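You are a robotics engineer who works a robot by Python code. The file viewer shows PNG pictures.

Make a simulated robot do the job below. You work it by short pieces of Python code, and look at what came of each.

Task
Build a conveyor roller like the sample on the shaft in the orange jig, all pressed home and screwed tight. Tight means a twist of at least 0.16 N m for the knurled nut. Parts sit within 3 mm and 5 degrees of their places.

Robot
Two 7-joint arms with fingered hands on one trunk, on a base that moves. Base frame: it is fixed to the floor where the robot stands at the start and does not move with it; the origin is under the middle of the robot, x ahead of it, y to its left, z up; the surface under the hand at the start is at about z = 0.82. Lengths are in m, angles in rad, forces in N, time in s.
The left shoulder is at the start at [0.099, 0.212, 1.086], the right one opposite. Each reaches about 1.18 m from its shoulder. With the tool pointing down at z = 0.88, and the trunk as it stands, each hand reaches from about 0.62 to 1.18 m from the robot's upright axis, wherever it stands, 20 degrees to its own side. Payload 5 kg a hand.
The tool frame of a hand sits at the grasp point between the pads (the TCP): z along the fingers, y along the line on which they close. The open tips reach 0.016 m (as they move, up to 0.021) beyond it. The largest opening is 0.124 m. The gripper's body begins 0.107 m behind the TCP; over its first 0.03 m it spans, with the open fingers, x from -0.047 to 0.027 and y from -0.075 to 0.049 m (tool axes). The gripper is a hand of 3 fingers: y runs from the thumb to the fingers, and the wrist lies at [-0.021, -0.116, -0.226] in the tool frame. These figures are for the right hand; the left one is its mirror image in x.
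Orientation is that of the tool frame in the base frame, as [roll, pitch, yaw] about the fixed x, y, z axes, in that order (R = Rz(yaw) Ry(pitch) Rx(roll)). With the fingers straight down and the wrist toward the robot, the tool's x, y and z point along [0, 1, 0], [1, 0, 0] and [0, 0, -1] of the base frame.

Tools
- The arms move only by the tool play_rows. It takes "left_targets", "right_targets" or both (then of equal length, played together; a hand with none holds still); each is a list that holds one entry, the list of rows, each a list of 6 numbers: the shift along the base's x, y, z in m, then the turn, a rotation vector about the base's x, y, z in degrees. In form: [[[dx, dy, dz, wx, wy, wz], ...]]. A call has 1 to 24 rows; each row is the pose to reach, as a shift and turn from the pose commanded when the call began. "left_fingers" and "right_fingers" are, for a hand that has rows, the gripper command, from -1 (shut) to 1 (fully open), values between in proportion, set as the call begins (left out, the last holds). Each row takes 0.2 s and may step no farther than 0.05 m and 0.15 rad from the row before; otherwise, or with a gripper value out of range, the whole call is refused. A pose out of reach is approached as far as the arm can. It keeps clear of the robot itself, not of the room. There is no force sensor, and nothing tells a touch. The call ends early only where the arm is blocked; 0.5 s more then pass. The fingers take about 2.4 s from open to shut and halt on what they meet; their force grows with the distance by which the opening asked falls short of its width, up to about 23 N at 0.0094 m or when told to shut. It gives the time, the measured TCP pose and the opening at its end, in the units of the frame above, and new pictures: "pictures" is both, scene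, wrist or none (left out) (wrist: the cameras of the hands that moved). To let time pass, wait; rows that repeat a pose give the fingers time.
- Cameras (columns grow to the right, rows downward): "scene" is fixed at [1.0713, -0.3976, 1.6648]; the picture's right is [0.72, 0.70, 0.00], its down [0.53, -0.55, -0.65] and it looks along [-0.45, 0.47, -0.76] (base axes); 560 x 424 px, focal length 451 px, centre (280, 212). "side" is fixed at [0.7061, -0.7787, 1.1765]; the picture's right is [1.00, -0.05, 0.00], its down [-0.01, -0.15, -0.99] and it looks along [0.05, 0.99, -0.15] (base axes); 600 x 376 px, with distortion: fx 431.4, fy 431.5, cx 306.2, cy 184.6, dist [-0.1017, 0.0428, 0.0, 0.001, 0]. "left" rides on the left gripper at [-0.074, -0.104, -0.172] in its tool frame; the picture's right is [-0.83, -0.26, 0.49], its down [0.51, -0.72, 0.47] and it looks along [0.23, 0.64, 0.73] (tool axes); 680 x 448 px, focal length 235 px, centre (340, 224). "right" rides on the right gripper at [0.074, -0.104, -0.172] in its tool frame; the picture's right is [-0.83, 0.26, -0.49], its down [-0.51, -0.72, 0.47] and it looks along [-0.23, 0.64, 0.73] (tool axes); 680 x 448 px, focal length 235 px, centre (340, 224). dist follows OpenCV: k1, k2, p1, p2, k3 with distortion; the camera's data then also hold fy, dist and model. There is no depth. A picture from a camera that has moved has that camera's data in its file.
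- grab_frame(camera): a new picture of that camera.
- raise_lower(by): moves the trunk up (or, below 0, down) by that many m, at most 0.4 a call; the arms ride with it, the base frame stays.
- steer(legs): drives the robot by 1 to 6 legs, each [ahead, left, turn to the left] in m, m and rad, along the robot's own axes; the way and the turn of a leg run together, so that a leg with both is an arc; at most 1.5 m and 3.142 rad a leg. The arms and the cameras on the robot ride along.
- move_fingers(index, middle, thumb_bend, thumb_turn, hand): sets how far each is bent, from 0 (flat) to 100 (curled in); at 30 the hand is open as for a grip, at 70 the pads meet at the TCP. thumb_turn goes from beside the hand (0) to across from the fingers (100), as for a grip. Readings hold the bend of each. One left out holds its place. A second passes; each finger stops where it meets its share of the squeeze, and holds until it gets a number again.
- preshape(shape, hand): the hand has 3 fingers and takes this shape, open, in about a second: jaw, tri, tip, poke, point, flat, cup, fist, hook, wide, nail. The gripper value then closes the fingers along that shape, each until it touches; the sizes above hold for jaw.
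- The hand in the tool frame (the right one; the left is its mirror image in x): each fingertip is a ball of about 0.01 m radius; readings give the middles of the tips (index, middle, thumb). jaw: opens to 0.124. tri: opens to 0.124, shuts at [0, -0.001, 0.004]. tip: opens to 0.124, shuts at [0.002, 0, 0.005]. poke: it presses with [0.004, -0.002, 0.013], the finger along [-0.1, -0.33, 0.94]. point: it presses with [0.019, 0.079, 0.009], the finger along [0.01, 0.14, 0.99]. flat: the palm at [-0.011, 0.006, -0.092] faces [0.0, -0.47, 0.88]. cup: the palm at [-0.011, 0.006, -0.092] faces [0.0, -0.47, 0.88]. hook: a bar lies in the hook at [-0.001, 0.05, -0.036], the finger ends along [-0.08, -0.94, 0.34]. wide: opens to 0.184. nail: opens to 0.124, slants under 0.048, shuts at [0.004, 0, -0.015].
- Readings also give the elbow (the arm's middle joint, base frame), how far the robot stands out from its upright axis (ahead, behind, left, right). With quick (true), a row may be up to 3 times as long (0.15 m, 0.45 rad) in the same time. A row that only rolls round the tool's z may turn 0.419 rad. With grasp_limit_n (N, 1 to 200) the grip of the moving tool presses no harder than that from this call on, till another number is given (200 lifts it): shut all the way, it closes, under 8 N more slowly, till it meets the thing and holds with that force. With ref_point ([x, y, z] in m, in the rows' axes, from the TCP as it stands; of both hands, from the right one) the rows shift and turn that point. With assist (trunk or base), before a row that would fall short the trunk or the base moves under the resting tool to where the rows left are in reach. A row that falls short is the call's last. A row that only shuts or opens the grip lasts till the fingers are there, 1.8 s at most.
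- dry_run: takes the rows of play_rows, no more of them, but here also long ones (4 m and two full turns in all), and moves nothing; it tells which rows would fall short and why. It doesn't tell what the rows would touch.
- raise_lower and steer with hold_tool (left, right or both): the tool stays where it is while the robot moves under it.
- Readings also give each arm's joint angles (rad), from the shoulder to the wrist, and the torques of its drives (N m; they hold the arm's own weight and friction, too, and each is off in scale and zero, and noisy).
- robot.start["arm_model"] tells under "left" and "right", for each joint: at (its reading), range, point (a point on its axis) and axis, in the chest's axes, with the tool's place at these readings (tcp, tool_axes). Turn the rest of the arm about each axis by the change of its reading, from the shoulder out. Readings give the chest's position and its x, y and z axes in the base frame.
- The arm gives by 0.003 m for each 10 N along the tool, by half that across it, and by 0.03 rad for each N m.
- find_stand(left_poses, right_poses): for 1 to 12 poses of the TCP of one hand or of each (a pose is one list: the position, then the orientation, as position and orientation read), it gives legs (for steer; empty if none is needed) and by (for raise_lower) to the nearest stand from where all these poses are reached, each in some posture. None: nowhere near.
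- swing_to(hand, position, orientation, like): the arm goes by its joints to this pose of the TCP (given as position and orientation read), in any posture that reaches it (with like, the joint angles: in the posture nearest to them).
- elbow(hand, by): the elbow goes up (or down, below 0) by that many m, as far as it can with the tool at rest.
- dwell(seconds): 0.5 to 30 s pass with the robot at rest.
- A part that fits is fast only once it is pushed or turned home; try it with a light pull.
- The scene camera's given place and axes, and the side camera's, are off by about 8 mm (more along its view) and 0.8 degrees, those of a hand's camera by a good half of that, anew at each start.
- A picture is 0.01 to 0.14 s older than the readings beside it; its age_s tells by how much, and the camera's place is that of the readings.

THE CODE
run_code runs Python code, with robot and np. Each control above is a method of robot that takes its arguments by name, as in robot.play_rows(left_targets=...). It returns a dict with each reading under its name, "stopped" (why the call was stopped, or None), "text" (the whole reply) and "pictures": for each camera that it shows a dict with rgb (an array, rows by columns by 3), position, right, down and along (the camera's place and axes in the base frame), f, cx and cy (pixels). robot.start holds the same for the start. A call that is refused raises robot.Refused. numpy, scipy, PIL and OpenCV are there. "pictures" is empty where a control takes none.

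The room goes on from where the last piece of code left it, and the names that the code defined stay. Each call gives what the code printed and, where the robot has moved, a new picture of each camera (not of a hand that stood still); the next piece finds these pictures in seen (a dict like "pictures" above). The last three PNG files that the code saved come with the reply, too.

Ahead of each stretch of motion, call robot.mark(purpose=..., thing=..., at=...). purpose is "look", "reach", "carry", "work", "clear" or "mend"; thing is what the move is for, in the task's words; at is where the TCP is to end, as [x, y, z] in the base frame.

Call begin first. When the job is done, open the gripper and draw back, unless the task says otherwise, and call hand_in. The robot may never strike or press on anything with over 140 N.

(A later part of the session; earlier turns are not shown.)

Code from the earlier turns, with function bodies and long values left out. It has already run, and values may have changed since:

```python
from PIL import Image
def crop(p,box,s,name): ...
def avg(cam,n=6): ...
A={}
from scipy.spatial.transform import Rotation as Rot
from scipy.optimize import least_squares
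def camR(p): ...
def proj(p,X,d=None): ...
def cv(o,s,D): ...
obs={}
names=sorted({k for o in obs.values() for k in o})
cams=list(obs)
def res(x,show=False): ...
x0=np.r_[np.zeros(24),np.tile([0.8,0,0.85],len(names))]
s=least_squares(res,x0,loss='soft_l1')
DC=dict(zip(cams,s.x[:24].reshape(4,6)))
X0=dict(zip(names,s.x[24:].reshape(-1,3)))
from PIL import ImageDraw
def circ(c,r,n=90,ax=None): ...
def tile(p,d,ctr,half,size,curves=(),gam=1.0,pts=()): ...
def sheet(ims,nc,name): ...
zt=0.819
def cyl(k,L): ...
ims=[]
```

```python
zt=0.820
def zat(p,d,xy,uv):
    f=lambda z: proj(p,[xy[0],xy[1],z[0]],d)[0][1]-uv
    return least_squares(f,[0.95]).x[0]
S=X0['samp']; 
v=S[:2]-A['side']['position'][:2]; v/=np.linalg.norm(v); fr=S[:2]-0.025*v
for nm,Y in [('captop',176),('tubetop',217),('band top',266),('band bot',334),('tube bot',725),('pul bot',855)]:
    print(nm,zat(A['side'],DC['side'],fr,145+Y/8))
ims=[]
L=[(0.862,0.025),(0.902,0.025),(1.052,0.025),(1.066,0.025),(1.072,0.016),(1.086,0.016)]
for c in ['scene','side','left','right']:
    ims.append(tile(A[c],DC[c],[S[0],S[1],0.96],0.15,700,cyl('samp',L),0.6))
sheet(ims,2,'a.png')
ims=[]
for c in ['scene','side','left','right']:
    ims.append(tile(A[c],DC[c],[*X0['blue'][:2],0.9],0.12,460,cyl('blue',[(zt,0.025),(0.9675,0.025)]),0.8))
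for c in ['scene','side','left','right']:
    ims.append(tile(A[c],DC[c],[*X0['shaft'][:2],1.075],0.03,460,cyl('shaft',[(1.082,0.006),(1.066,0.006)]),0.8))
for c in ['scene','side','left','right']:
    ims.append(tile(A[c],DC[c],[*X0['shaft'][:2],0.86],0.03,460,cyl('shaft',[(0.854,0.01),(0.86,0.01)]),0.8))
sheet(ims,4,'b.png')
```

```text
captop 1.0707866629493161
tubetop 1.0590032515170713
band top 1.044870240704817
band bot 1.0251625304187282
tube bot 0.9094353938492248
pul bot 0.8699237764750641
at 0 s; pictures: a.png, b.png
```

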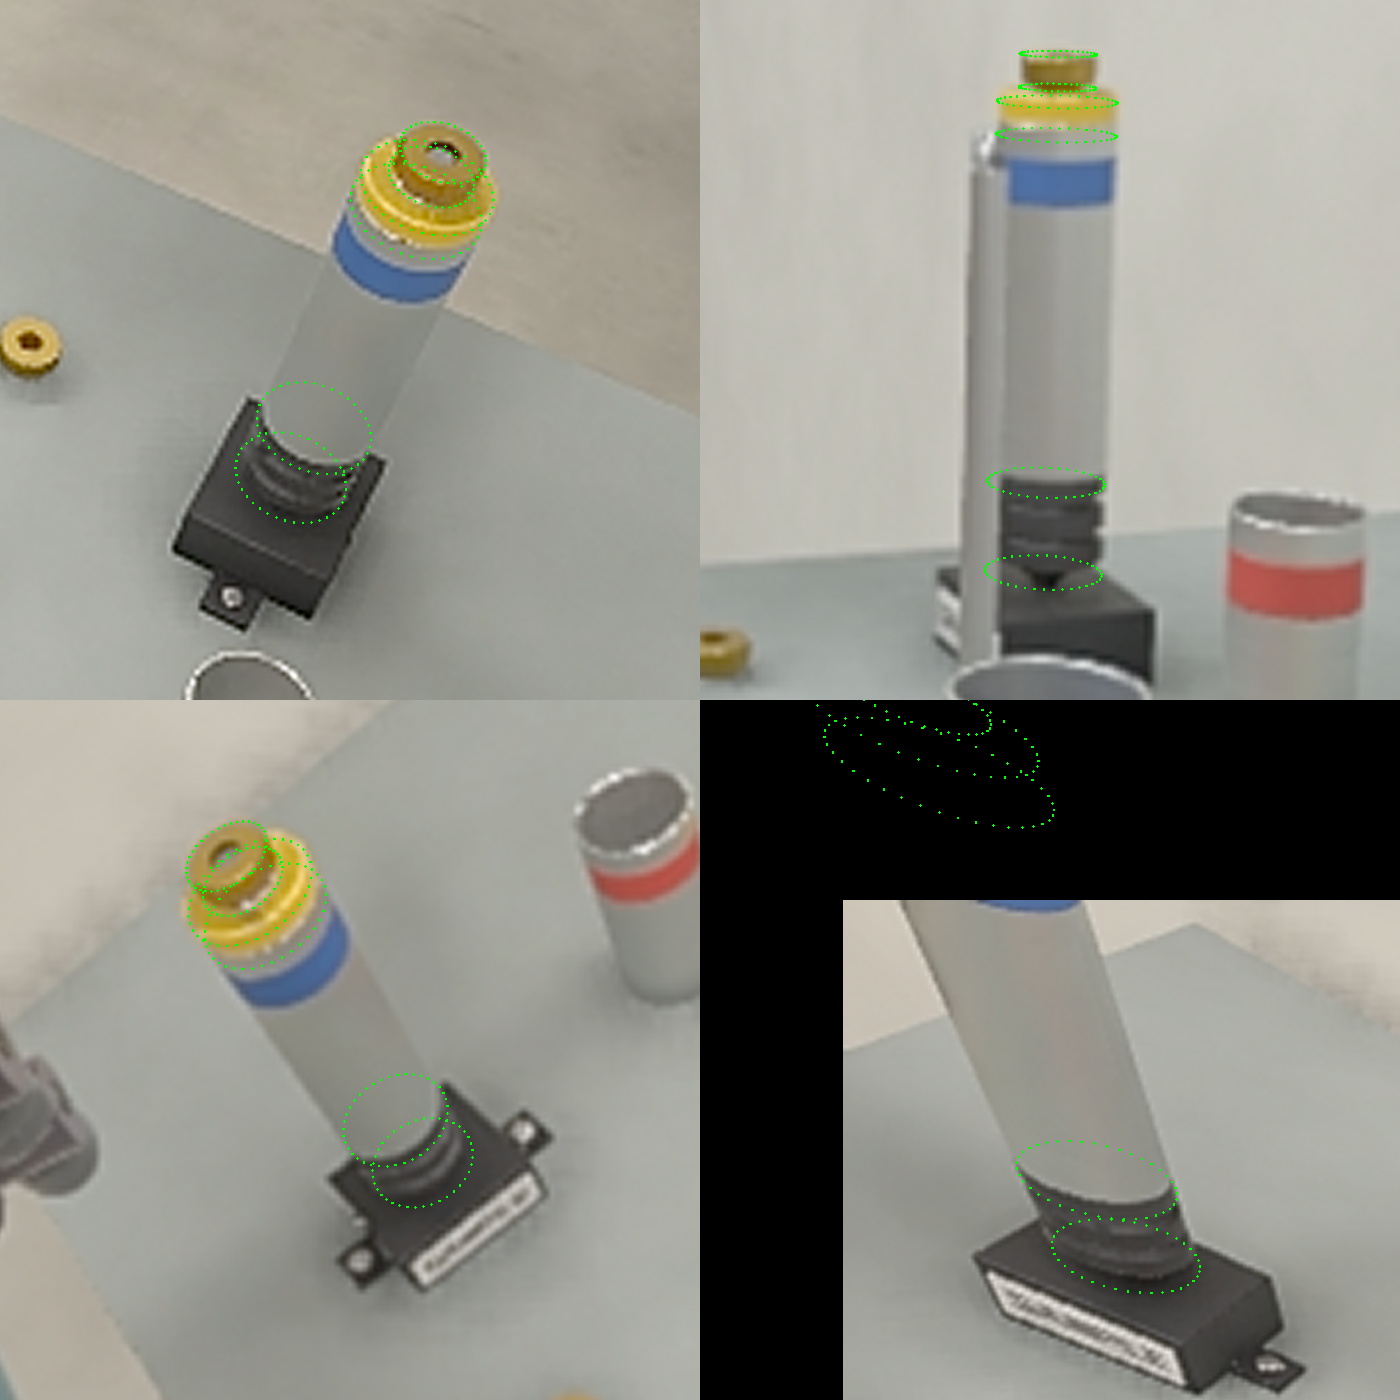

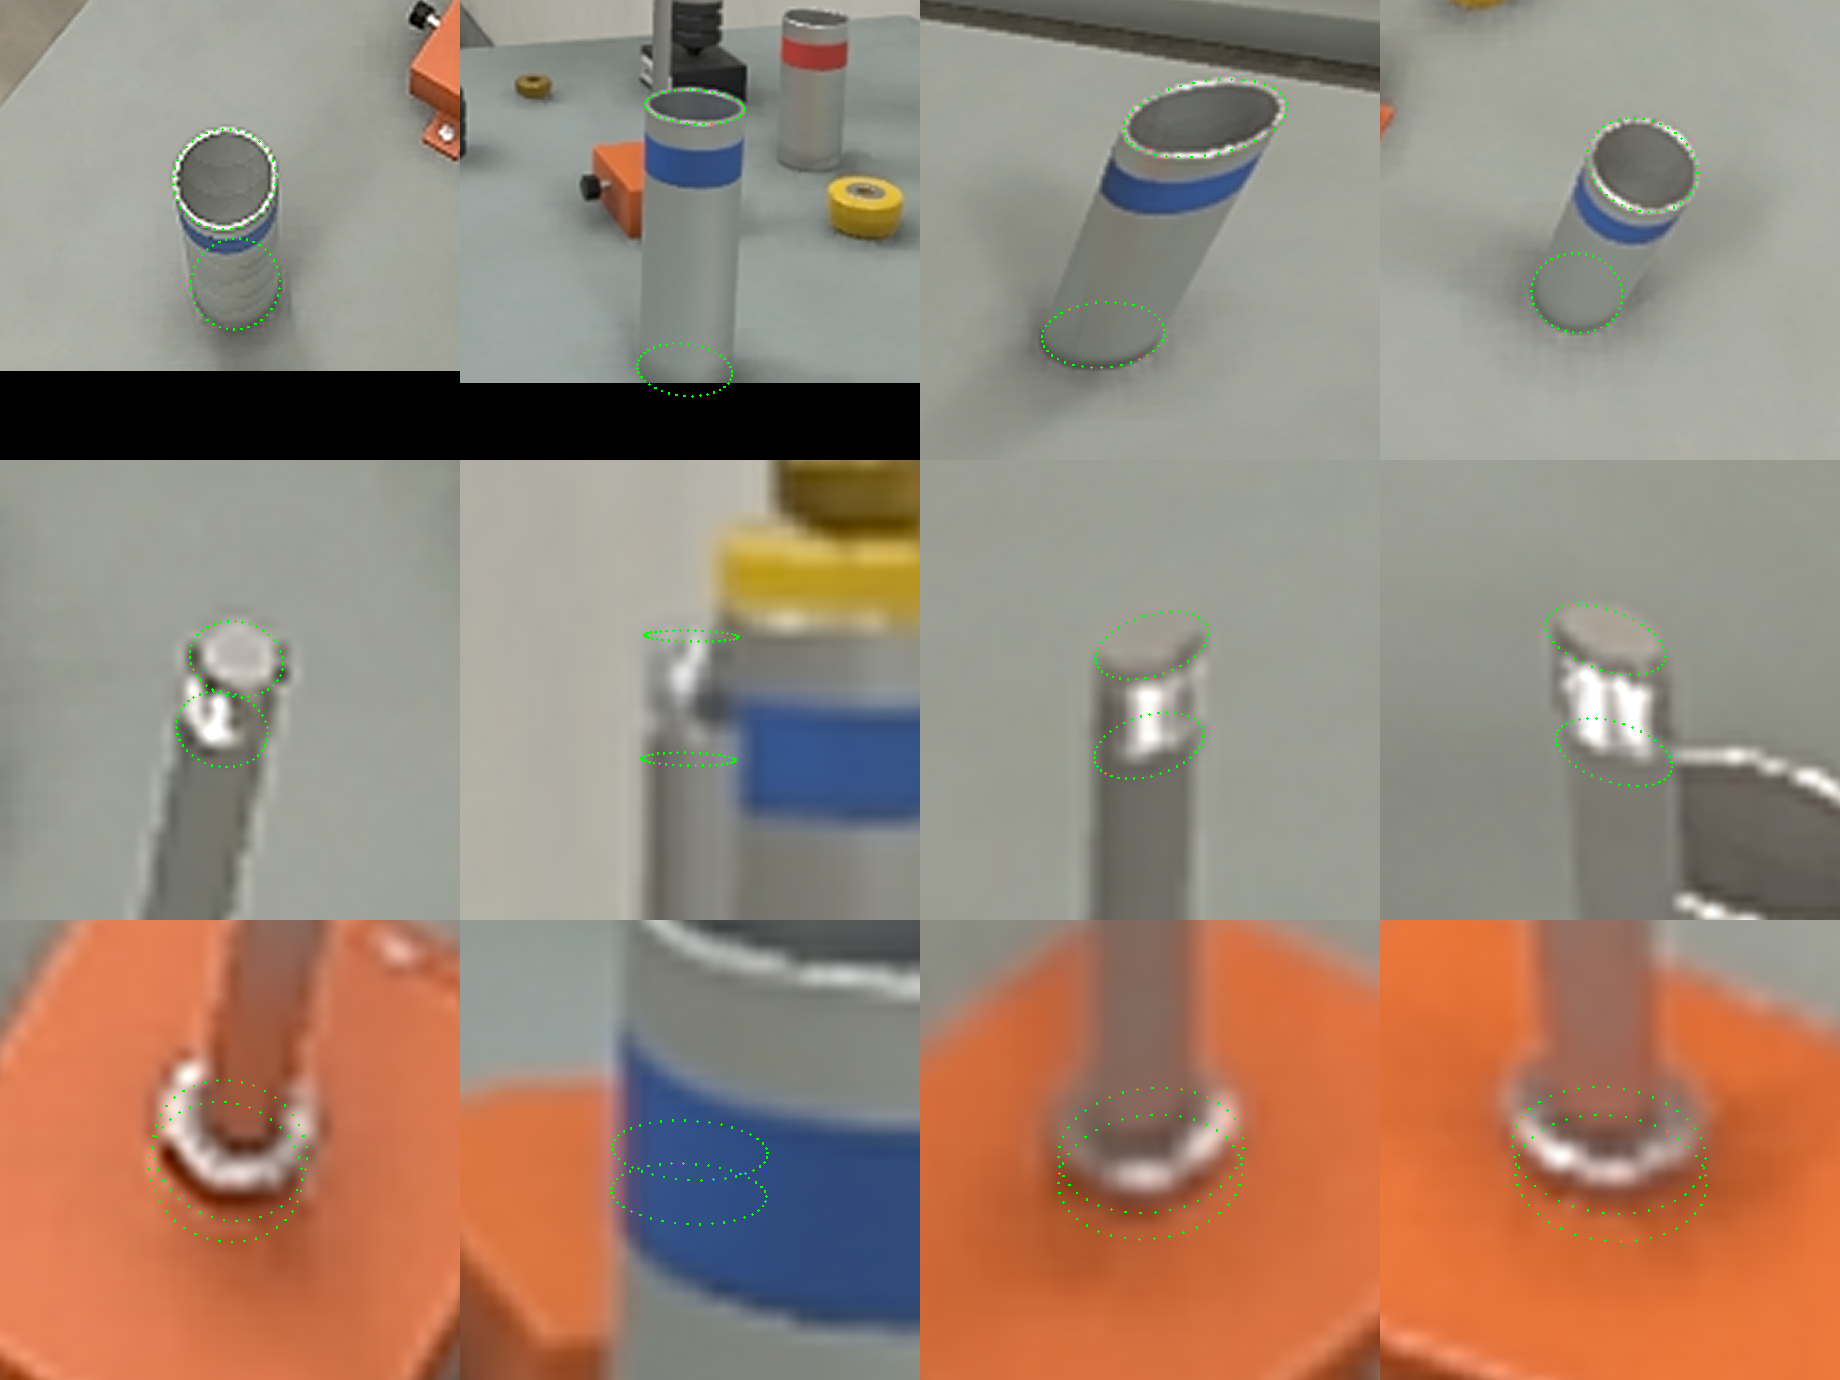

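```python
from scipy.spatial.transform import Slerp
from scipy.interpolate import CubicSpline, PchipInterpolator
def Rof(o): return Rot.from_euler('xyz',o)
last=robot.start
cmd={h:[np.array(last[h+'_position'],float),Rof(last[h+'_orientation'])] for h in('left','right')}
def side_R(hand,phi,th):
    phi,th=np.radians([phi,th]); a=np.array([np.cos(phi),np.sin(phi),0]); l=np.array([-np.sin(phi),np.cos(phi),0])
    z=a*np.cos(th)+np.array([0,0,-1])*np.sin(th); y=l if hand=='left' else -l
    return Rot.from_matrix(np.stack([np.cross(y,z),y,z],1))
def down_R(yaw):  # yaw = azimuth of tool y (thumb -> fingers)
    t=np.radians(yaw); y=np.array([np.cos(t),np.sin(t),0]); z=np.array([0,0,-1.])
    return Rot.from_matrix(np.stack([np.cross(y,z),y,z],1))
def torows(hand,poses):
    p0,R0=cmd[hand]
    return [[*map(float,p-p0),*map(float,np.degrees((R*R0.inv()).as_rotvec()))] for p,R in poses]
AM=robot.start['arm_model']
def fk(hand,q,st=None,allp=False):
    st=st or last; m=AM[hand]; Rm=np.eye(3); t=np.zeros(3); pts=[]; axs=[]
    for i in range(7):
        a=np.array(m['axis'][i]); a=a/np.linalg.norm(a); pt=np.array(m['point'][i])
        pts.append(Rm@pt+t); axs.append(Rm@a)
        Ri=Rot.from_rotvec(a*(q[i]-m['at'][i])).as_matrix()
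        t=t+Rm@(pt-Ri@pt); Rm=Rm@Ri
    C=np.array(st['chest axes']).T; c=np.array(st['chest position'])
    p=C@(Rm@np.array(m['tcp'])+t)+c; Rt=C@Rm@np.array(m['tool_axes']).T
    if allp: return p,Rot.from_matrix(Rt),np.array(pts)@C.T+c,np.array(axs)@C.T
    return p,Rot.from_matrix(Rt)
def ik(hand,p,R,q0,st=None):
    rg=np.array(AM[hand]['range']); q0=np.clip(q0,rg[:,0]+1e-3,rg[:,1]-1e-3)
    def f(q):
        pp,RR=fk(hand,q,st); return np.r_[(pp-p)*100,(RR*R.inv()).as_rotvec()*30,(q-q0)*0.1]
    s=least_squares(f,q0,bounds=(rg[:,0],rg[:,1])); return s.x,np.linalg.norm(s.fun[:6])
print(fk('left',last['left_joint angles'])[0],fk('right',last['right_joint angles'])[0])
PUL=np.array([*X0['pul'][:2],0.85]); SH=X0['shaft'].copy()
for phi in(-25,-45,-65):
  for th in (30,45):
    R=side_R('left',phi,th); q=np.array(last['left_joint angles'])
    poses=[(PUL,R),(np.r_[SH[:2],1.125],R),(np.r_[SH[:2],0.899],R)]
    print(phi,th)
    for p,RR in poses:
        q,e=ik('left',p,RR,q); print('  ',q.round(2),round(e,3),fk('left',q,allp=True)[2][3].round(2))
    print(robot.dry_run(left_targets=[torows('left',poses)])['text'])
```

```text
[0.6614 0.2892 1.2169] [ 0.6898 -0.3068  1.1696]
-25 30
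   [ 1.27  0.64 -0.96  2.36 -0.22 -1.8   2.43] 0.001 [0.35 0.48 0.78]
   [ 1.83  0.25 -0.83  1.9   0.03 -1.95  2.18] 0.0 [0.55 0.3  0.94]
   [ 1.53  0.35 -1.    1.92 -0.15 -1.72  2.38] 0.0 [0.47 0.35 0.82]
every row is in reach
left fingertips at the last pose, as now bent (base frame): [[0.897, 0.047, 0.904], [0.887, 0.052, 0.882], [0.831, -0.08, 0.898]]
-25 45
   [ 1.41  0.6  -0.96  2.32  0.04 -2.    2.31] 0.001 [0.4  0.46 0.81]
   [ 2.14  0.34 -1.1   1.78  0.52 -2.01  2.33] 0.001 [0.56 0.34 1.07]
   [ 1.87  0.41 -1.28  1.85  0.32 -1.84  2.5 ] 0.0 [0.53 0.37 0.95]
every row is in reach
left fingertips at the last pose, as now bent (base frame): [[0.898, 0.047, 0.902], [0.883, 0.054, 0.884], [0.831, -0.08, 0.897]]
-45 30
   [ 0.95  0.6  -0.53  2.39 -0.   -1.35  1.98] 0.001 [0.26 0.47 0.71]
   [ 1.66  0.22 -0.56  1.96  0.17 -1.69  1.82] 0.0 [0.52 0.3  0.87]
   [ 1.31  0.32 -0.67  1.98 -0.02 -1.37  1.94] 0.0 [0.41 0.34 0.75]
every row is in reach
left fingertips at the last pose, as now bent (base frame): [[0.916, 0.031, 0.904], [0.908, 0.039, 0.882], [0.81, -0.066, 0.898]]
-45 45
   [ 1.27  0.71 -0.77  2.36  0.2  -1.63  2.03] 0.001 [0.34 0.51 0.8 ]
   [ 1.88  0.3  -0.73  1.85  0.4  -1.86  1.85] 0.0 [0.55 0.33 0.96]
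   [ 1.56  0.4  -0.87  1.92  0.21 -1.6   1.97] 0.0 [0.47 0.37 0.83]
every row is in reach
left fingertips at the last pose, as now bent (base frame): [[0.917, 0.03, 0.902], [0.905, 0.042, 0.884], [0.81, -0.066, 0.897]]
-65 30
   [ 0.82  0.46 -0.19  2.31  0.48 -1.16  1.39] 0.001 [0.22 0.42 0.67]
   [ 1.58  0.18 -0.34  1.91  0.46 -1.54  1.46] 0.0 [0.5  0.29 0.84]
   [ 1.21  0.24 -0.39  1.93  0.35 -1.18  1.41] 0.0 [0.38 0.31 0.71]
every row is in reach
left fingertips at the last pose, as now bent (base frame): [[0.928, 0.009, 0.904], [0.923, 0.02, 0.882], [0.795, -0.046, 0.898]]
-65 45
   [ 1.13  0.75 -0.53  2.31  0.49 -1.32  1.64] 0.001 [0.3  0.52 0.78]
   [ 1.82  0.35 -0.61  1.82  0.63 -1.64  1.55] 0.0 [0.53 0.36 0.94]
   [ 1.47  0.43 -0.7   1.9   0.45 -1.35  1.58] 0.0 [0.45 0.39 0.81]
every row is in reach
left fingertips at the last pose, as now bent (base frame): [[0.928, 0.008, 0.902], [0.921, 0.023, 0.884], [0.795, -0.045, 0.897]]
at 0 s; pictures: scene, side
```

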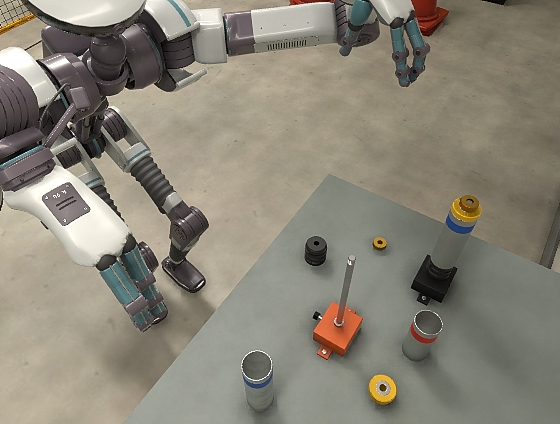

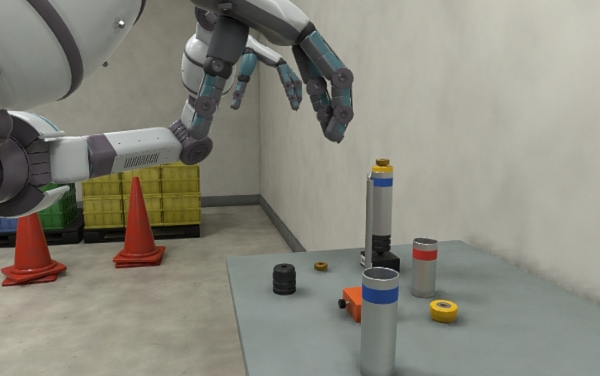

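```python
def path(hand,wps,vmax=0.04,wmax=0.13,n=None,ease=True,start=None):
    """smooth path from the commanded pose through wps [(p,R)]"""
    W=[tuple(start or cmd[hand])]+[(np.array(p,float),R) for p,R in wps]
    seg=[max(np.linalg.norm(b[0]-a[0])/vmax,(b[1]*a[1].inv()).magnitude()/wmax,1e-3) for a,b in zip(W,W[1:])]
    u=np.r_[0,np.cumsum(seg)]
    fp=PchipInterpolator(u,np.array([w[0] for w in W])) if len(W)>2 else (lambda t:W[0][0]+np.outer(t/u[-1],W[1][0]-W[0][0]))
    fr=Slerp(u,Rot.concatenate([w[1] for w in W]))
    uu=np.linspace(0,u[-1],600); pp=fp(uu); rr=fr(uu)
    ds=np.maximum(np.linalg.norm(np.diff(pp,axis=0),axis=1)/vmax,(rr[1:]*rr[:-1].inv()).magnitude()/wmax)+1e-9
    L=np.r_[0,np.cumsum(ds)]
    N=n or int(np.ceil(L[-1]+(1.7 if ease and L[-1]>2 else 0)))
    w=np.ones(N)
    if ease and N>=4: w[0]=0.5; w[-1]=0.3; w[-2]=0.7
    t=np.clip(np.interp(np.cumsum(w)/w.sum()*L[-1],L,uu),0,u[-1])
    return list(zip(fp(t),[fr(x) for x in t]))
LOG=[]
def meas(hand,r=None):
    r=r or last; return np.array(r[hand+'_position']),Rof(r[hand+'_orientation'])
def report(hand):
    p,R=meas(hand); print(hand,'t',last['time'],'pos',p,'err mm',((p-cmd[hand][0])*1000).round(1),'rot err deg',np.degrees((R*cmd[hand][1].inv()).as_rotvec()).round(2),'w',last[hand+'_gripper_width'],'stopped',last['stopped'])
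    print('  q',last[hand+'_joint angles'],'tau',last[hand+'_joint torques'],'tips',last[hand+'_fingertips'])
def play(hand,poses,f=None,rep=True,**kw):
    global last
    for i in range(0,len(poses),24):
        ch=poses[i:i+24]; a={hand+'_targets':[torows(hand,ch)]}
        if f is not None and i==0: a[hand+'_fingers']=float(f)
        last=robot.play_rows(**a,**kw); cmd[hand]=[np.array(ch[-1][0]),ch[-1][1]]; LOG.append(last)
        if last['stopped']: print(last['text']); break
    if rep: report(hand)
    return last
def gv(w): return float(np.clip(2*w/0.124-1,-1,1))
def snap(cams=('scene','side','left','right'),n=3): return {c:avg(c,n)[0] for c in cams}
RP=side_R('left',-45,38)
off=RP.apply([0.002,0,0.004])
GP=np.array([PUL[0]-off[0],PUL[1]-off[1],zt+0.0315])
pre=GP-0.06*RP.apply([0,0,1])
pp=path('left',[(pre+[-0.02,0.035,0.09],RP),(pre,RP)],wmax=0.14)
print(len(pp),GP,pre,robot.dry_run(left_targets=[torows('left',pp)])['text'])
robot.mark(purpose='reach',thing='black pulley end',at=list(map(float,GP)))
play('left',pp,f=gv(0.085))
print(last['text'])
```

```text
13 [0.7044 0.1004 0.8515] [0.6709 0.1339 0.8884] left hand would fall short: row 9, 10, 11, 12 (row 9: joint 4 at its end (1 is at the shoulder); short by 0.025 m and 0.105 rad; another posture of the arm reaches the last pose; with assist the robot looks for a place from which the rows are in reach)
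left fingertips at the last pose, as now bent (base frame): [[0.727, 0.177, 0.893], [0.717, 0.188, 0.872], [0.621, 0.081, 0.887]]
left t 2.3 pos [0.6507 0.184  1.0166] err mm [-20.2  50.1 128.2] rot err deg [ 6.45  2.76 -5.59] w 0.0853 stopped None
  q [1.775, 1.164, -0.887, 2.51, 0.77, -1.484, 2.149] tau [20.57, 6.54, 14.25, -2.17, -1.55, 1.13, 0.19] tips [[-0.0076, 0.0518, 0.0051], [0.0149, 0.052, 0.0051], [0.0003, -0.0525, 0.0044]]
time: 2.3
left_position: [0.6507, 0.184, 1.0166]
left_orientation: [3.085, 0.791, 2.216]
left_gripper_width: 0.0853
left_shape: jaw
left_bend: [43.0, 43.0, 43.0, 99.0]
left_fingertips: [[-0.0076, 0.0518, 0.0051], [0.0149, 0.052, 0.0051], [0.0003, -0.0525, 0.0044]]
left_joint angles: [1.775, 1.164, -0.887, 2.51, 0.77, -1.484, 2.149]
left_joint torques: [20.57, 6.54, 14.25, -2.17, -1.55, 1.13, 0.19]
left_elbow: [0.3059, 0.636, 1.0201]
left hand out of reach, approached as far as the arm can: row 9 (row 9: joint 4 at its end (1 is at the shoulder); short by 0.027 m and 0.105 rad)
right_position: [0.6888, -0.307, 1.1698]
right_orientation: [3.14, -0.001, 1.571]
right_gripper_width: 0.1239
right_shape: jaw
right_bend: [30.0, 30.0, 30.0, 97.0]
right_fingertips: [[0.0082, 0.0709, 0.0038], [-0.0159, 0.0715, 0.0055], [0.0006, -0.0719, 0.0012]]
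right_joint angles: [2.079, 0.937, -0.654, 1.946, -1.899, 1.943, -2.398]
right_joint torques: [30.38, 2.14, 12.49, -1.3, -1.0, -1.52, -0.46]
right_elbow: [0.4021, -0.5829, 1.0752]
left joints allow a turn about the tool's z of: [0.0, -1.047]
trunk travel left (down, up): [-0.275, 0.288]
robot x, y, heading: [-0.0005, 0.0021, -0.0]
stands out: [0.785, 0.297, 0.723, 0.681]
chest position: [0.0829, 0.0, 1.0985]
chest axes: [[0.8076, 0.0001, -0.5897], [-0.0001, 1.0, 0.0001], [0.5897, 0.0, 0.8076]]
at 2 s; pictures: scene, left, side
```

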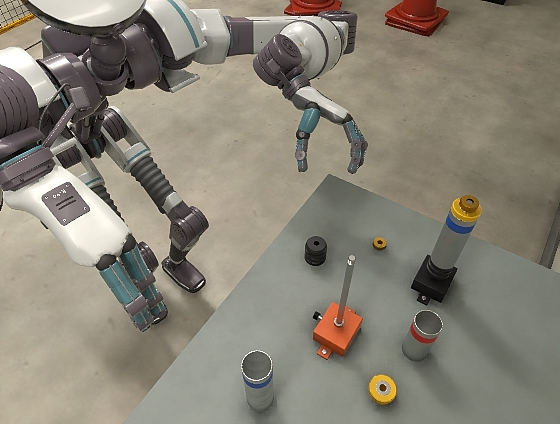

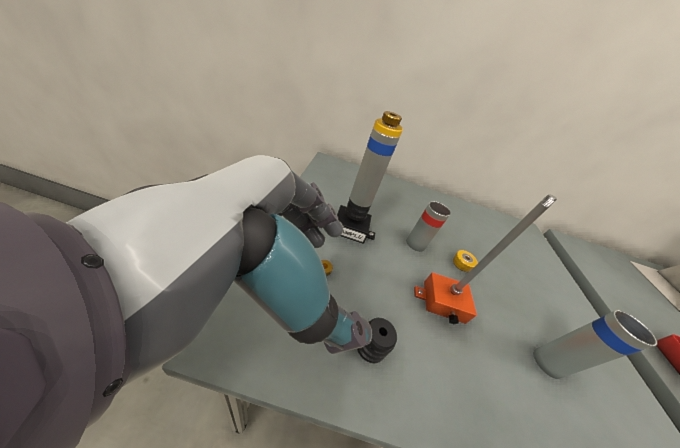

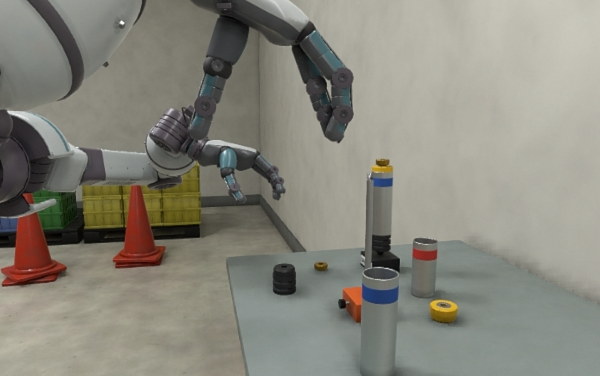

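```python
B1=snap(); ST1=last
r=robot.dry_run(left_targets=[[[0,0,0,0,0,0]]]); print(r.keys(), r['text'])
p,R=meas('left'); print(R.apply(last['left_fingertips'])+p)
print(pp[8][1].apply(last['left_fingertips'])+pp[8][0])
cmd['left']=[p,R]
pre=GP+np.array([-0.012,0.012,0.055])
pp=path('left',[(pre,RP)])
print(robot.dry_run(left_targets=[torows('left',pp+path('left',[(GP,RP)],start=(pre,RP)))])['text'])
q=np.array(last['left_joint angles'])
for a,b in pp+[(GP,RP)]:
    q,e=ik('left',a,b,q); print(q.round(2),round(e,3))
crop(B1['left'],(300,100,680,390),4,'a.png')
```

```text
dict_keys(['stopped', 'text', 'every row is in reach', 'left fingertips at the last pose, as now bent (base frame)', 'pictures']) every row is in reach
left fingertips at the last pose, as now bent (base frame): [[0.698, 0.21, 1.019], [0.688, 0.223, 1.003], [0.613, 0.148, 1.01]]
[[0.6964 0.2098 1.0205]
 [0.687  0.2225 1.0045]
 [0.612  0.1486 1.0112]]
[[0.6947 0.2032 0.994 ]
 [0.6851 0.2141 0.9768]
 [0.6148 0.1361 0.9868]]
every row is in reach
left fingertips at the last pose, as now bent (base frame): [[0.749, 0.131, 0.853], [0.739, 0.141, 0.835], [0.671, 0.061, 0.847]]
[ 1.75  1.14 -0.91  2.51  0.72 -1.49  2.18] 0.0
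[ 1.71  1.09 -0.95  2.51  0.61 -1.5   2.24] 0.0
[ 1.67  1.04 -0.99  2.49  0.51 -1.51  2.29] 0.0
[ 1.63  0.99 -1.03  2.47  0.41 -1.51  2.33] 0.0
[ 1.6   0.96 -1.05  2.45  0.34 -1.52  2.36] 0.0
[ 1.59  0.94 -1.06  2.44  0.32 -1.52  2.37] 0.0
[ 1.52  0.91 -1.12  2.38  0.19 -1.46  2.4 ] 0.0
at 2 s; pictures: scene, side, a.png
```

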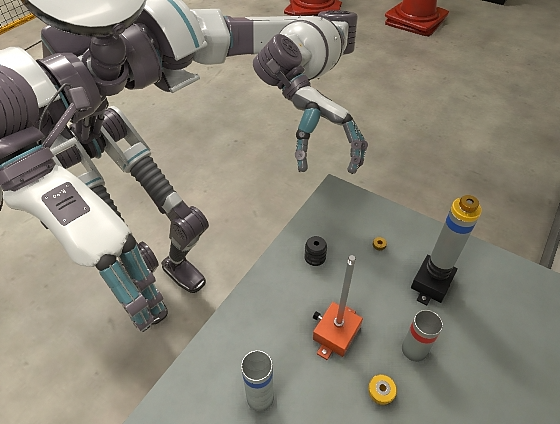

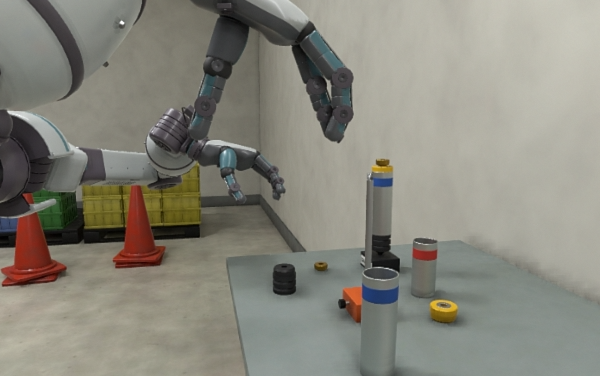

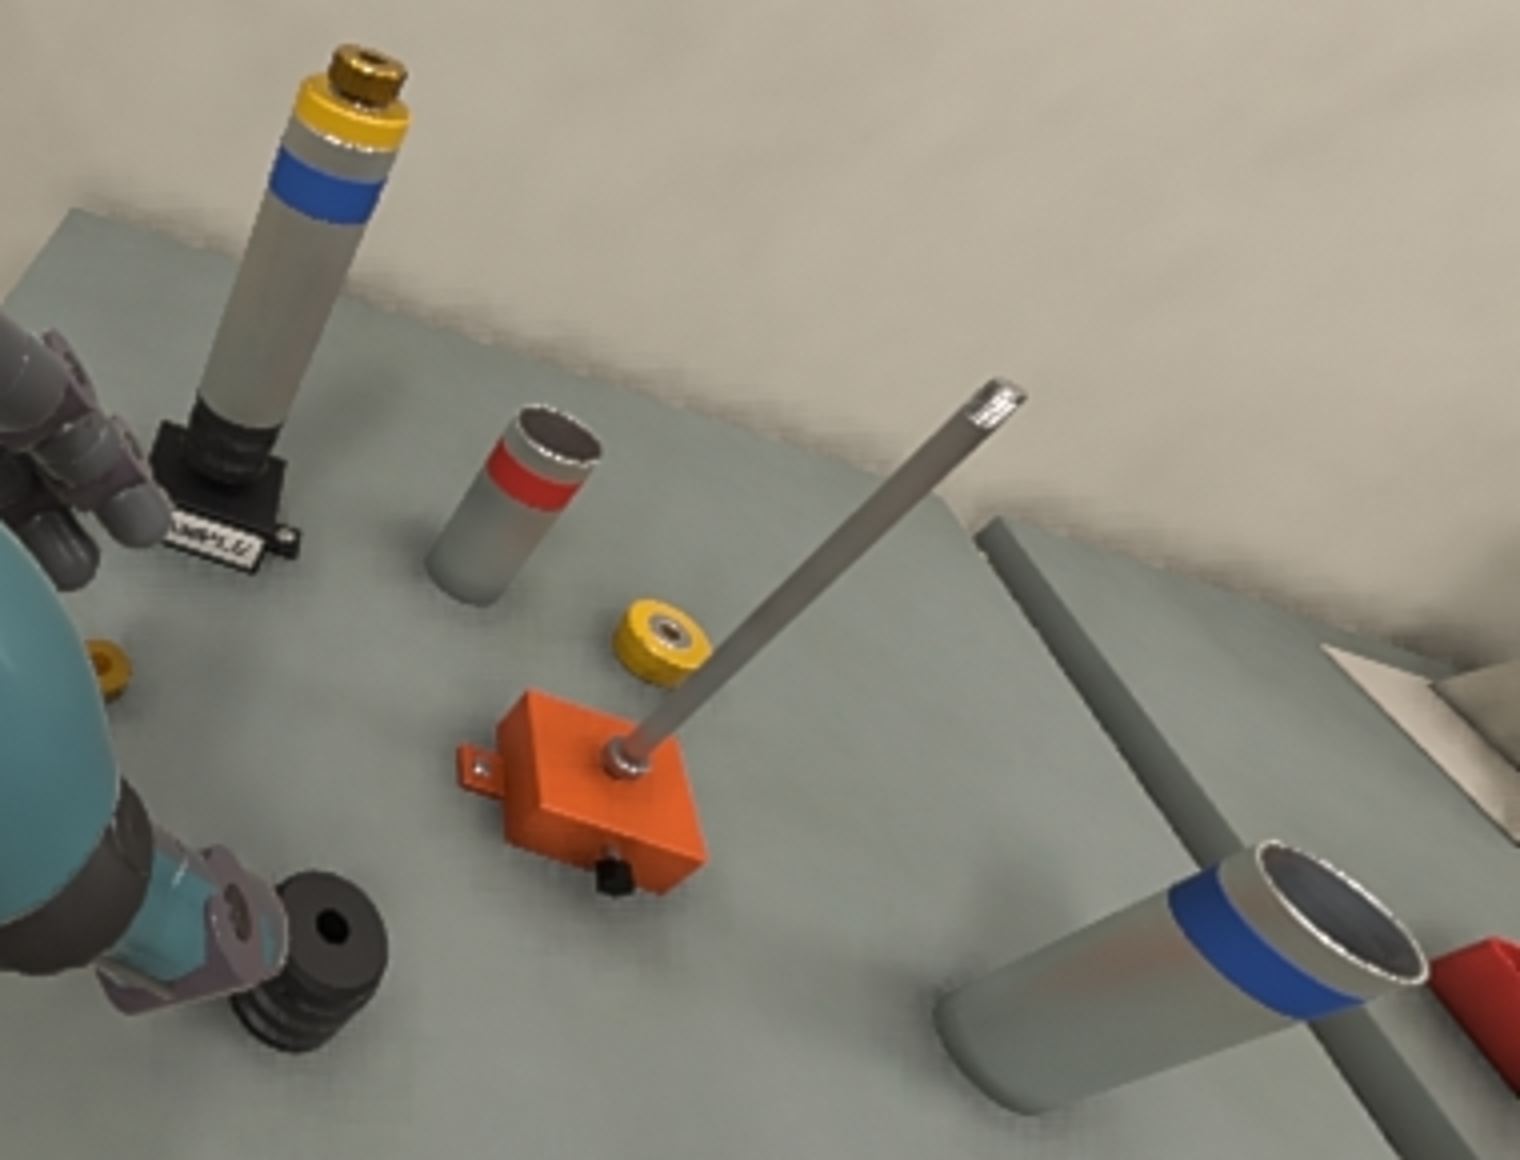

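```python
def cmd_tips(hand,rv=(0,0,0)):
    acc=[]
    for k in range(5):
        d=k*0.0002
        r=robot.dry_run(**{hand+'_targets':[[[d,d,d,*rv]]]})
        acc.append(np.array(r[hand+' fingertips at the last pose, as now bent (base frame)'])-d)
    return np.mean(acc,0)
def sync(hand,verbose=True):
    T=cmd_tips(hand); tl=np.array(last[hand+'_fingertips'])
    p,R=meas(hand)
    f=lambda x: np.r_[((Rot.from_rotvec(x[3:])*R).apply(tl)+p+x[:3]-T).ravel()/0.0002,x[3:]/0.02]
    s=least_squares(f,np.zeros(6)); 
    if verbose: print('cmd-meas',(s.x[:3]*1000).round(1),np.degrees(s.x[3:]).round(2),np.abs(s.fun[:9]).max().round(1))
    return [p+s.x[:3],Rot.from_rotvec(s.x[3:])*R]
print(sync('left')[0]); print(sync('right')[0],cmd['right'][0])
VIEWS=[(c,A[c],dict(obs[c])) for c in cams]
VIEWS[2][2].pop('jC'); VIEWS[3][2].pop('jC')
VIEWS.append(('left',B1['left'],cv((300,100),4,dict(shaft=(1009,388),pul=(333,926),cap=(670,631),blue=(1342,912),red=(559,435),samp=(371,56),jB=(529,690),jA=(543,808),jD=(707,858),bF=(481,769),sN=(286,537),tc2=(74,207)))))
def BA(show=False):
    global DC,X0
    names=sorted({k for _,_,o in VIEWS for k in o}); nv=len(VIEWS)
    def res(x,show=False):
        D=dict(zip(cams,x[:24].reshape(4,6))); E=x[24:24+6*nv].reshape(nv,6); X=dict(zip(names,x[24+6*nv:].reshape(-1,3))); r=[]
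        for i,(c,p,o) in enumerate(VIEWS):
            e=proj(p,np.array([X[k] for k in o]),D[c]+E[i])-np.array(list(o.values())); r+=list(e.ravel()/0.3)
            if show: print(c,i,{k:tuple(v.round(1)) for k,v in zip(o,e) if np.abs(v).max()>0.5},'E',E[i])
            s=1 if c in('left','right') else 0.01
            r+=list(E[i,:3]/(0.0004*s))+list(E[i,3:]/(0.001*s))
        for c in cams:
            s=1 if c in('scene','side') else 0.55
            r+=list(D[c][:3]/(np.array([0.004,0.004,0.007])*s))+list(D[c][3:]/(0.008*s))
        for k in ['jB','jC','jD']: r.append((X[k][2]-X['jA'][2])/0.0003)
        r.append((X['tc'][2]-X['tc2'][2])/0.0003); r.append((X['tc'][2]-0.82)/0.005)
        return np.array(r)
    x0=np.r_[np.concatenate([DC[c] for c in cams]),np.zeros(6*nv),np.concatenate([X0.get(k,[0.86,0,1.0]) for k in names])]
    s=least_squares(res,x0,loss='soft_l1',x_scale=0.001); res(s.x,show)
    DC=dict(zip(cams,s.x[:24].reshape(4,6))); X0=dict(zip(names,s.x[24+6*nv:].reshape(-1,3)))
    for k in DC: print(k,DC[k])
    print({k:tuple(map(float,X0[k].round(4))) for k in X0})
BA(True)
```

```text
cmd-meas [ 1.3  0.  -1.5] [-0.1  -0.02 -0.04] 1.6
[0.652  0.184  1.0151]
cmd-meas [ 0.9  0.2 -0.7] [-1.35 -0.33  0.33] 2.2
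[ 0.6897 -0.3068  1.1691] [ 0.6892 -0.3069  1.1696]
scene 0 {'blue': (np.float64(-0.5), np.float64(-0.0)), 'jA': (np.float64(-0.7), np.float64(-0.0)), 'jD': (np.float64(0.6), np.float64(-0.5)), 'tc': (np.float64(-0.7), np.float64(0.1))} E [-0. -0. -0.  0.  0.  0.]
side 1 {'blue': (np.float64(-0.6), np.float64(0.1)), 'jA': (np.float64(0.7), np.float64(0.5))} E [ 0.  0.  0.  0. -0. -0.]
left 2 {'jA': (np.float64(0.0), np.float64(0.7))} E [-0.0001 -0.      0.0001 -0.0001 -0.0002 -0.    ]
right 3 {'blue': (np.float64(0.9), np.float64(-0.2))} E [-0.      0.      0.     -0.0002  0.0002 -0.    ]
left 4 {'jA': (np.float64(-0.1), np.float64(-0.6)), 'jD': (np.float64(-0.0), np.float64(0.8))} E [ 0.      0.     -0.0001  0.0002  0.0003 -0.0001]
scene [-0.0003 -0.0115 -0.0035  0.0082  0.001   0.0065]
side [ 0.0027  0.0027  0.0091  0.0028 -0.0021 -0.0001]
left [-0.0011  0.0001 -0.0056  0.0022  0.0012 -0.0034]
right [-0.0007  0.0014  0.0027 -0.0069  0.0051 -0.0008]
{'bF': (0.8478, 0.0388, 0.8252), 'bN': (0.8677, -0.0641, 0.8258), 'blue': (0.8375, -0.2119, 0.9667), 'cap': (0.994, -0.0498, 0.8441), 'jA': (0.8192, 0.0189, 0.8527), 'jB': (0.8855, 0.0314, 0.8526), 'jC': (0.8978, -0.0433, 0.8527), 'jD': (0.8332, -0.0572, 0.8526), 'nut': (0.7922, 0.2264, 0.8343), 'pul': (0.7046, 0.0986, 0.8729), 'red': (0.9928, 0.0654, 0.9319), 'sN': (0.9452, 0.1742, 0.8262), 'samp': (0.9357, 0.2251, 1.086), 'shaft': (0.8593, -0.0133, 1.0812), 'tc': (0.5502, 0.3324, 0.8177), 'tc2': (1.2357, 0.4638, 0.8177)}
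at 2 s; pictures: scene, side
```

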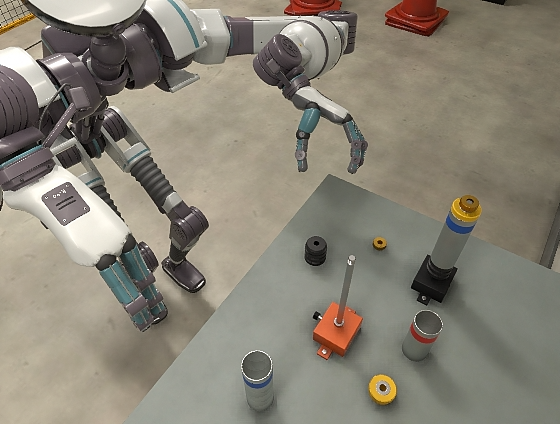

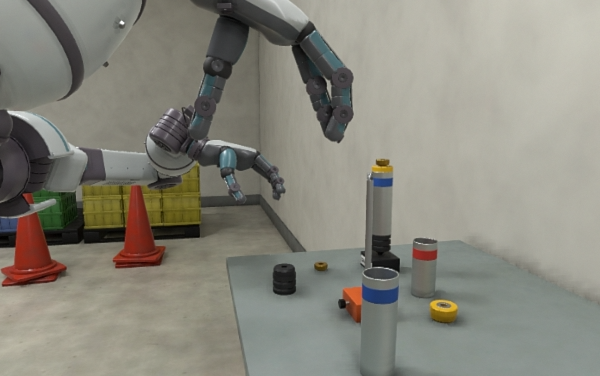

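```python
def cmd_pos(hand):
    return np.mean([cmd_tips(hand,rv).mean(0) for rv in [(0,0,0),(180,0,0),(0,180,0),(0,0,180)]],0)
for h in ('left','right'):
    c=cmd_pos(h); print(h,c,meas(h)[0],cmd[h][0])
    if np.linalg.norm(c-meas(h)[0])<0.004: cmd[h][0]=c
def ok(hand,poses):
    r=robot.dry_run(**{hand+'_targets':[torows(hand,poses[:24])]})
    good='every row is in reach' in r['text']
    if not good: print(r['text'])
    return good
PUL=X0['pul'].copy()
GP=np.array([PUL[0]-off[0],PUL[1]-off[1],PUL[2]-0.053+0.0315])
pre=GP+np.array([-0.010,0.010,0.04])
pp=path('left',[(pre,RP)])
if ok('left',pp):
    play('left',pp); B2=snap()
    crop(B2['left'],(300,100,680,390),4,'a.png')
```

```text
left [0.6521 0.1841 1.0148] [0.6507 0.184  1.0166] [0.6507 0.184  1.0166]
right [ 0.6896 -0.3067  1.1695] [ 0.6888 -0.307   1.1698] [ 0.6892 -0.3069  1.1696]
left t 3.9 pos [0.692  0.1104 0.8905] err mm [-1.2  0.5 -0.9] rot err deg [-0.1  -0.02 -0.37] w 0.0853 stopped None
  q [1.553, 0.939, -1.07, 2.436, 0.281, -1.497, 2.377] tau [24.31, 8.47, 15.09, 4.68, -1.74, 0.84, 0.16] tips [[-0.0076, 0.0518, 0.0051], [0.0149, 0.052, 0.0051], [0.0003, -0.0525, 0.0044]]
at 4 s; pictures: scene, left, side, a.png
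```

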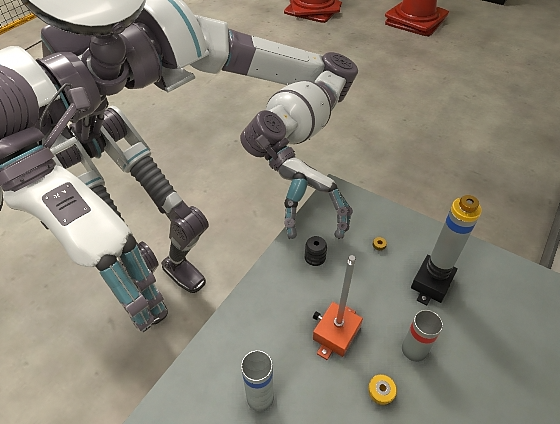

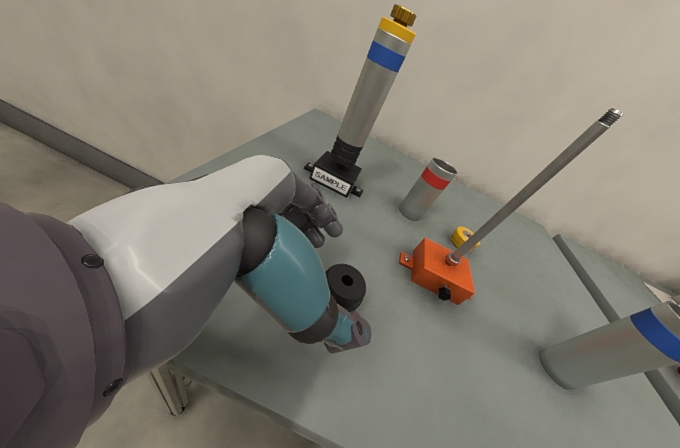

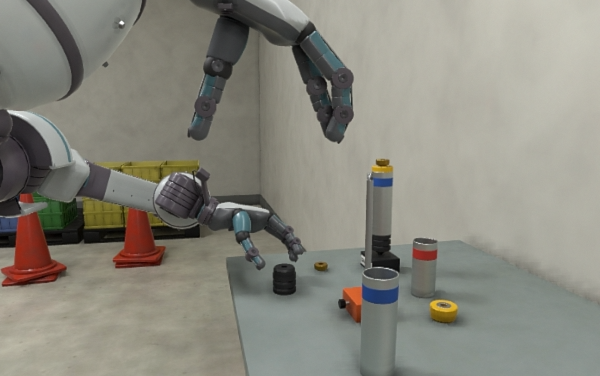

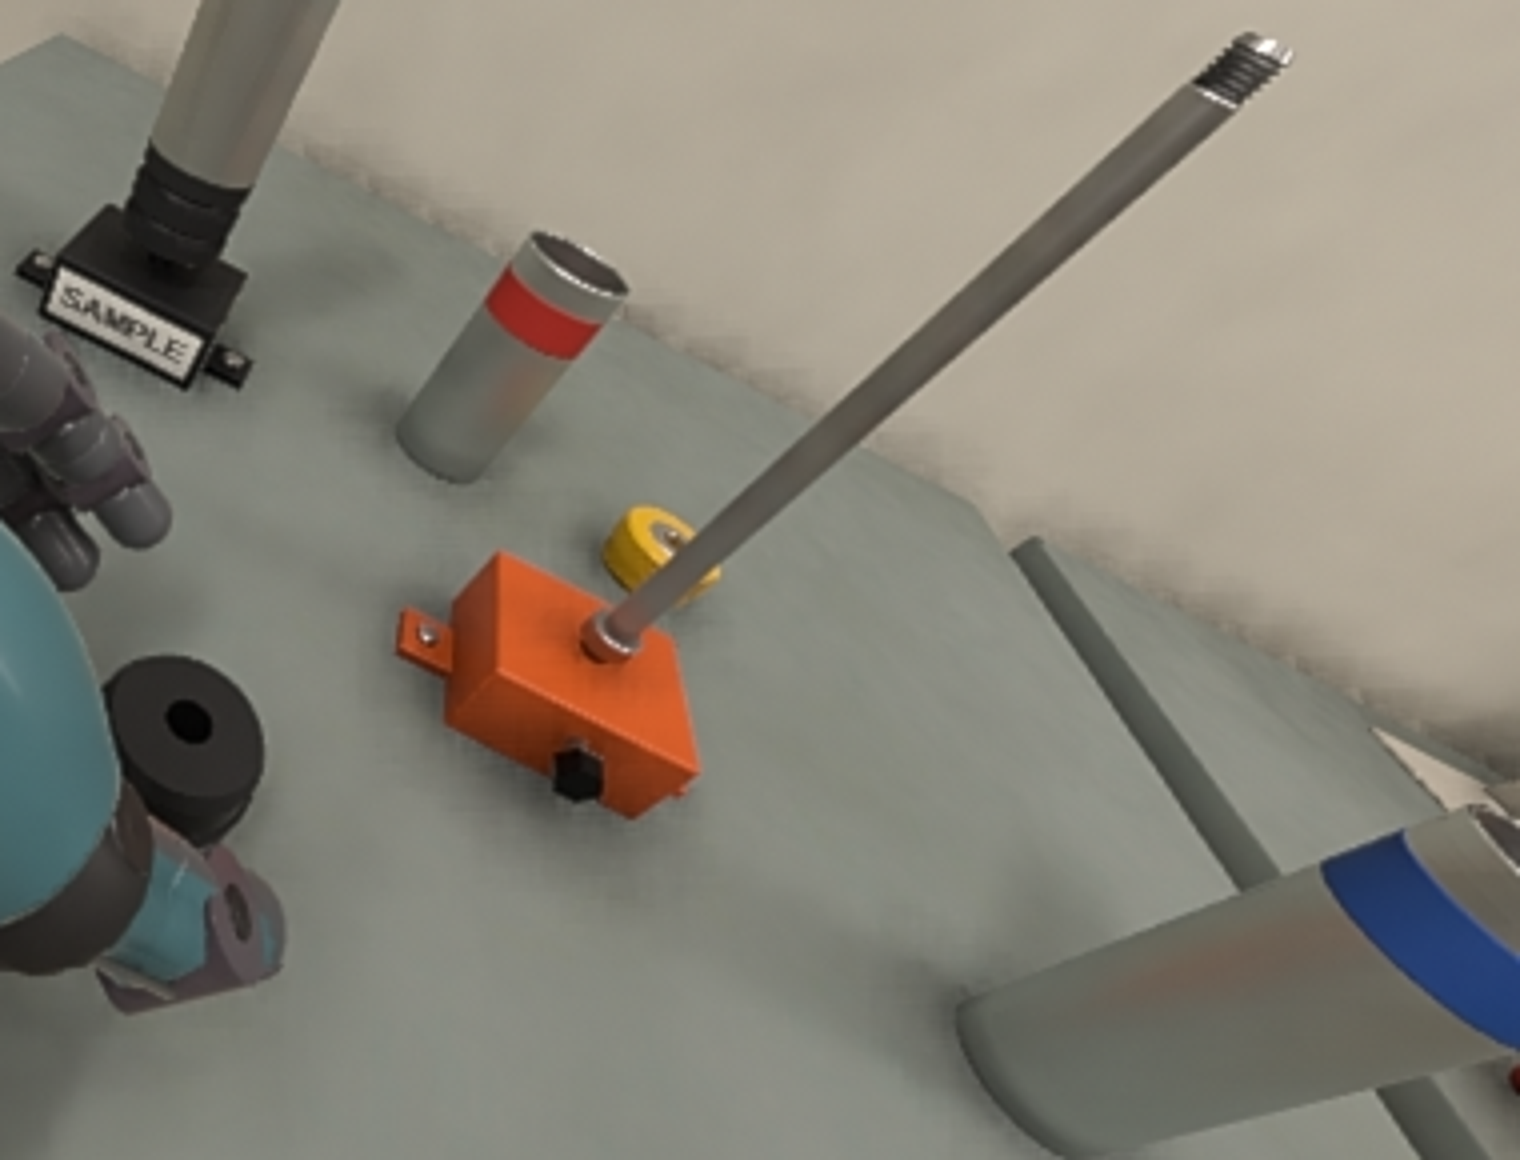

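```python
VIEWS.append(('left',B2['left'],cv((300,100),4,dict(pul=(189,721),red=(580,263),jB=(501,551),jA=(497,670),jD=(700,771),bF=(427,634),sN=(231,360),tc2=(60,34),cap=(675,539)))))
BA(True)
ims=[]
for c in ['scene','side','left']:
    ims.append(tile(B2[c],DC[c],meas('left')[0]+[0,0,-0.02],0.08,600,cyl('pul',[(X0['pul'][2],0.021),(X0['pul'][2]-0.053,0.025)]),0.7,pts=meas('left')[1].apply(last['left_fingertips'])+meas('left')[0]))
sheet(ims,3,'a.png')
```

```text
scene 0 {'blue': (np.float64(-0.5), np.float64(-0.0)), 'jA': (np.float64(-0.7), np.float64(-0.1)), 'jD': (np.float64(0.7), np.float64(-0.4)), 'tc': (np.float64(-0.7), np.float64(0.1))} E [-0. -0. -0.  0.  0.  0.]
side 1 {'blue': (np.float64(-0.6), np.float64(0.1)), 'jA': (np.float64(0.6), np.float64(0.5)), 'jD': (np.float64(0.5), np.float64(-0.1))} E [ 0.  0.  0.  0. -0. -0.]
left 2 {'jA': (np.float64(-0.0), np.float64(0.7)), 'jD': (np.float64(0.1), np.float64(-0.6))} E [-0.0001 -0.      0.0001 -0.0002 -0.0004 -0.0003]
right 3 {'blue': (np.float64(0.9), np.float64(-0.2))} E [-0.      0.      0.     -0.0002  0.0002 -0.0001]
left 4 {'jA': (np.float64(-0.1), np.float64(-0.6)), 'jD': (np.float64(-0.0), np.float64(0.7))} E [ 0.0007 -0.     -0.0001  0.0002  0.001  -0.0012]
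left 5 {} E [-0.0005  0.0001 -0.      0.0001 -0.0002  0.0023]
scene [-0.0001 -0.013  -0.0051  0.0067  0.0015  0.0071]
side [ 0.0027  0.0009  0.0082  0.0014 -0.0013 -0.0007]
left [-0.0026 -0.0002 -0.0059  0.0031  0.0022 -0.0029]
right [-0.0005  0.0007  0.0021 -0.0065  0.0064 -0.0013]
{'bF': (0.8486, 0.0388, 0.826), 'bN': (0.8686, -0.0642, 0.8263), 'blue': (0.8381, -0.2121, 0.9675), 'cap': (0.9952, -0.0498, 0.8446), 'jA': (0.82, 0.0191, 0.853), 'jB': (0.8864, 0.0313, 0.8529), 'jC': (0.8987, -0.0434, 0.853), 'jD': (0.8343, -0.0573, 0.853), 'nut': (0.7932, 0.2268, 0.8342), 'pul': (0.7052, 0.0986, 0.873), 'red': (0.9939, 0.0653, 0.9324), 'sN': (0.9464, 0.1747, 0.8257), 'samp': (0.9367, 0.2257, 1.0865), 'shaft': (0.86, -0.0131, 1.082), 'tc': (0.5509, 0.3333, 0.8171), 'tc2': (1.238, 0.4652, 0.817)}
at 4 s; pictures: a.png
```

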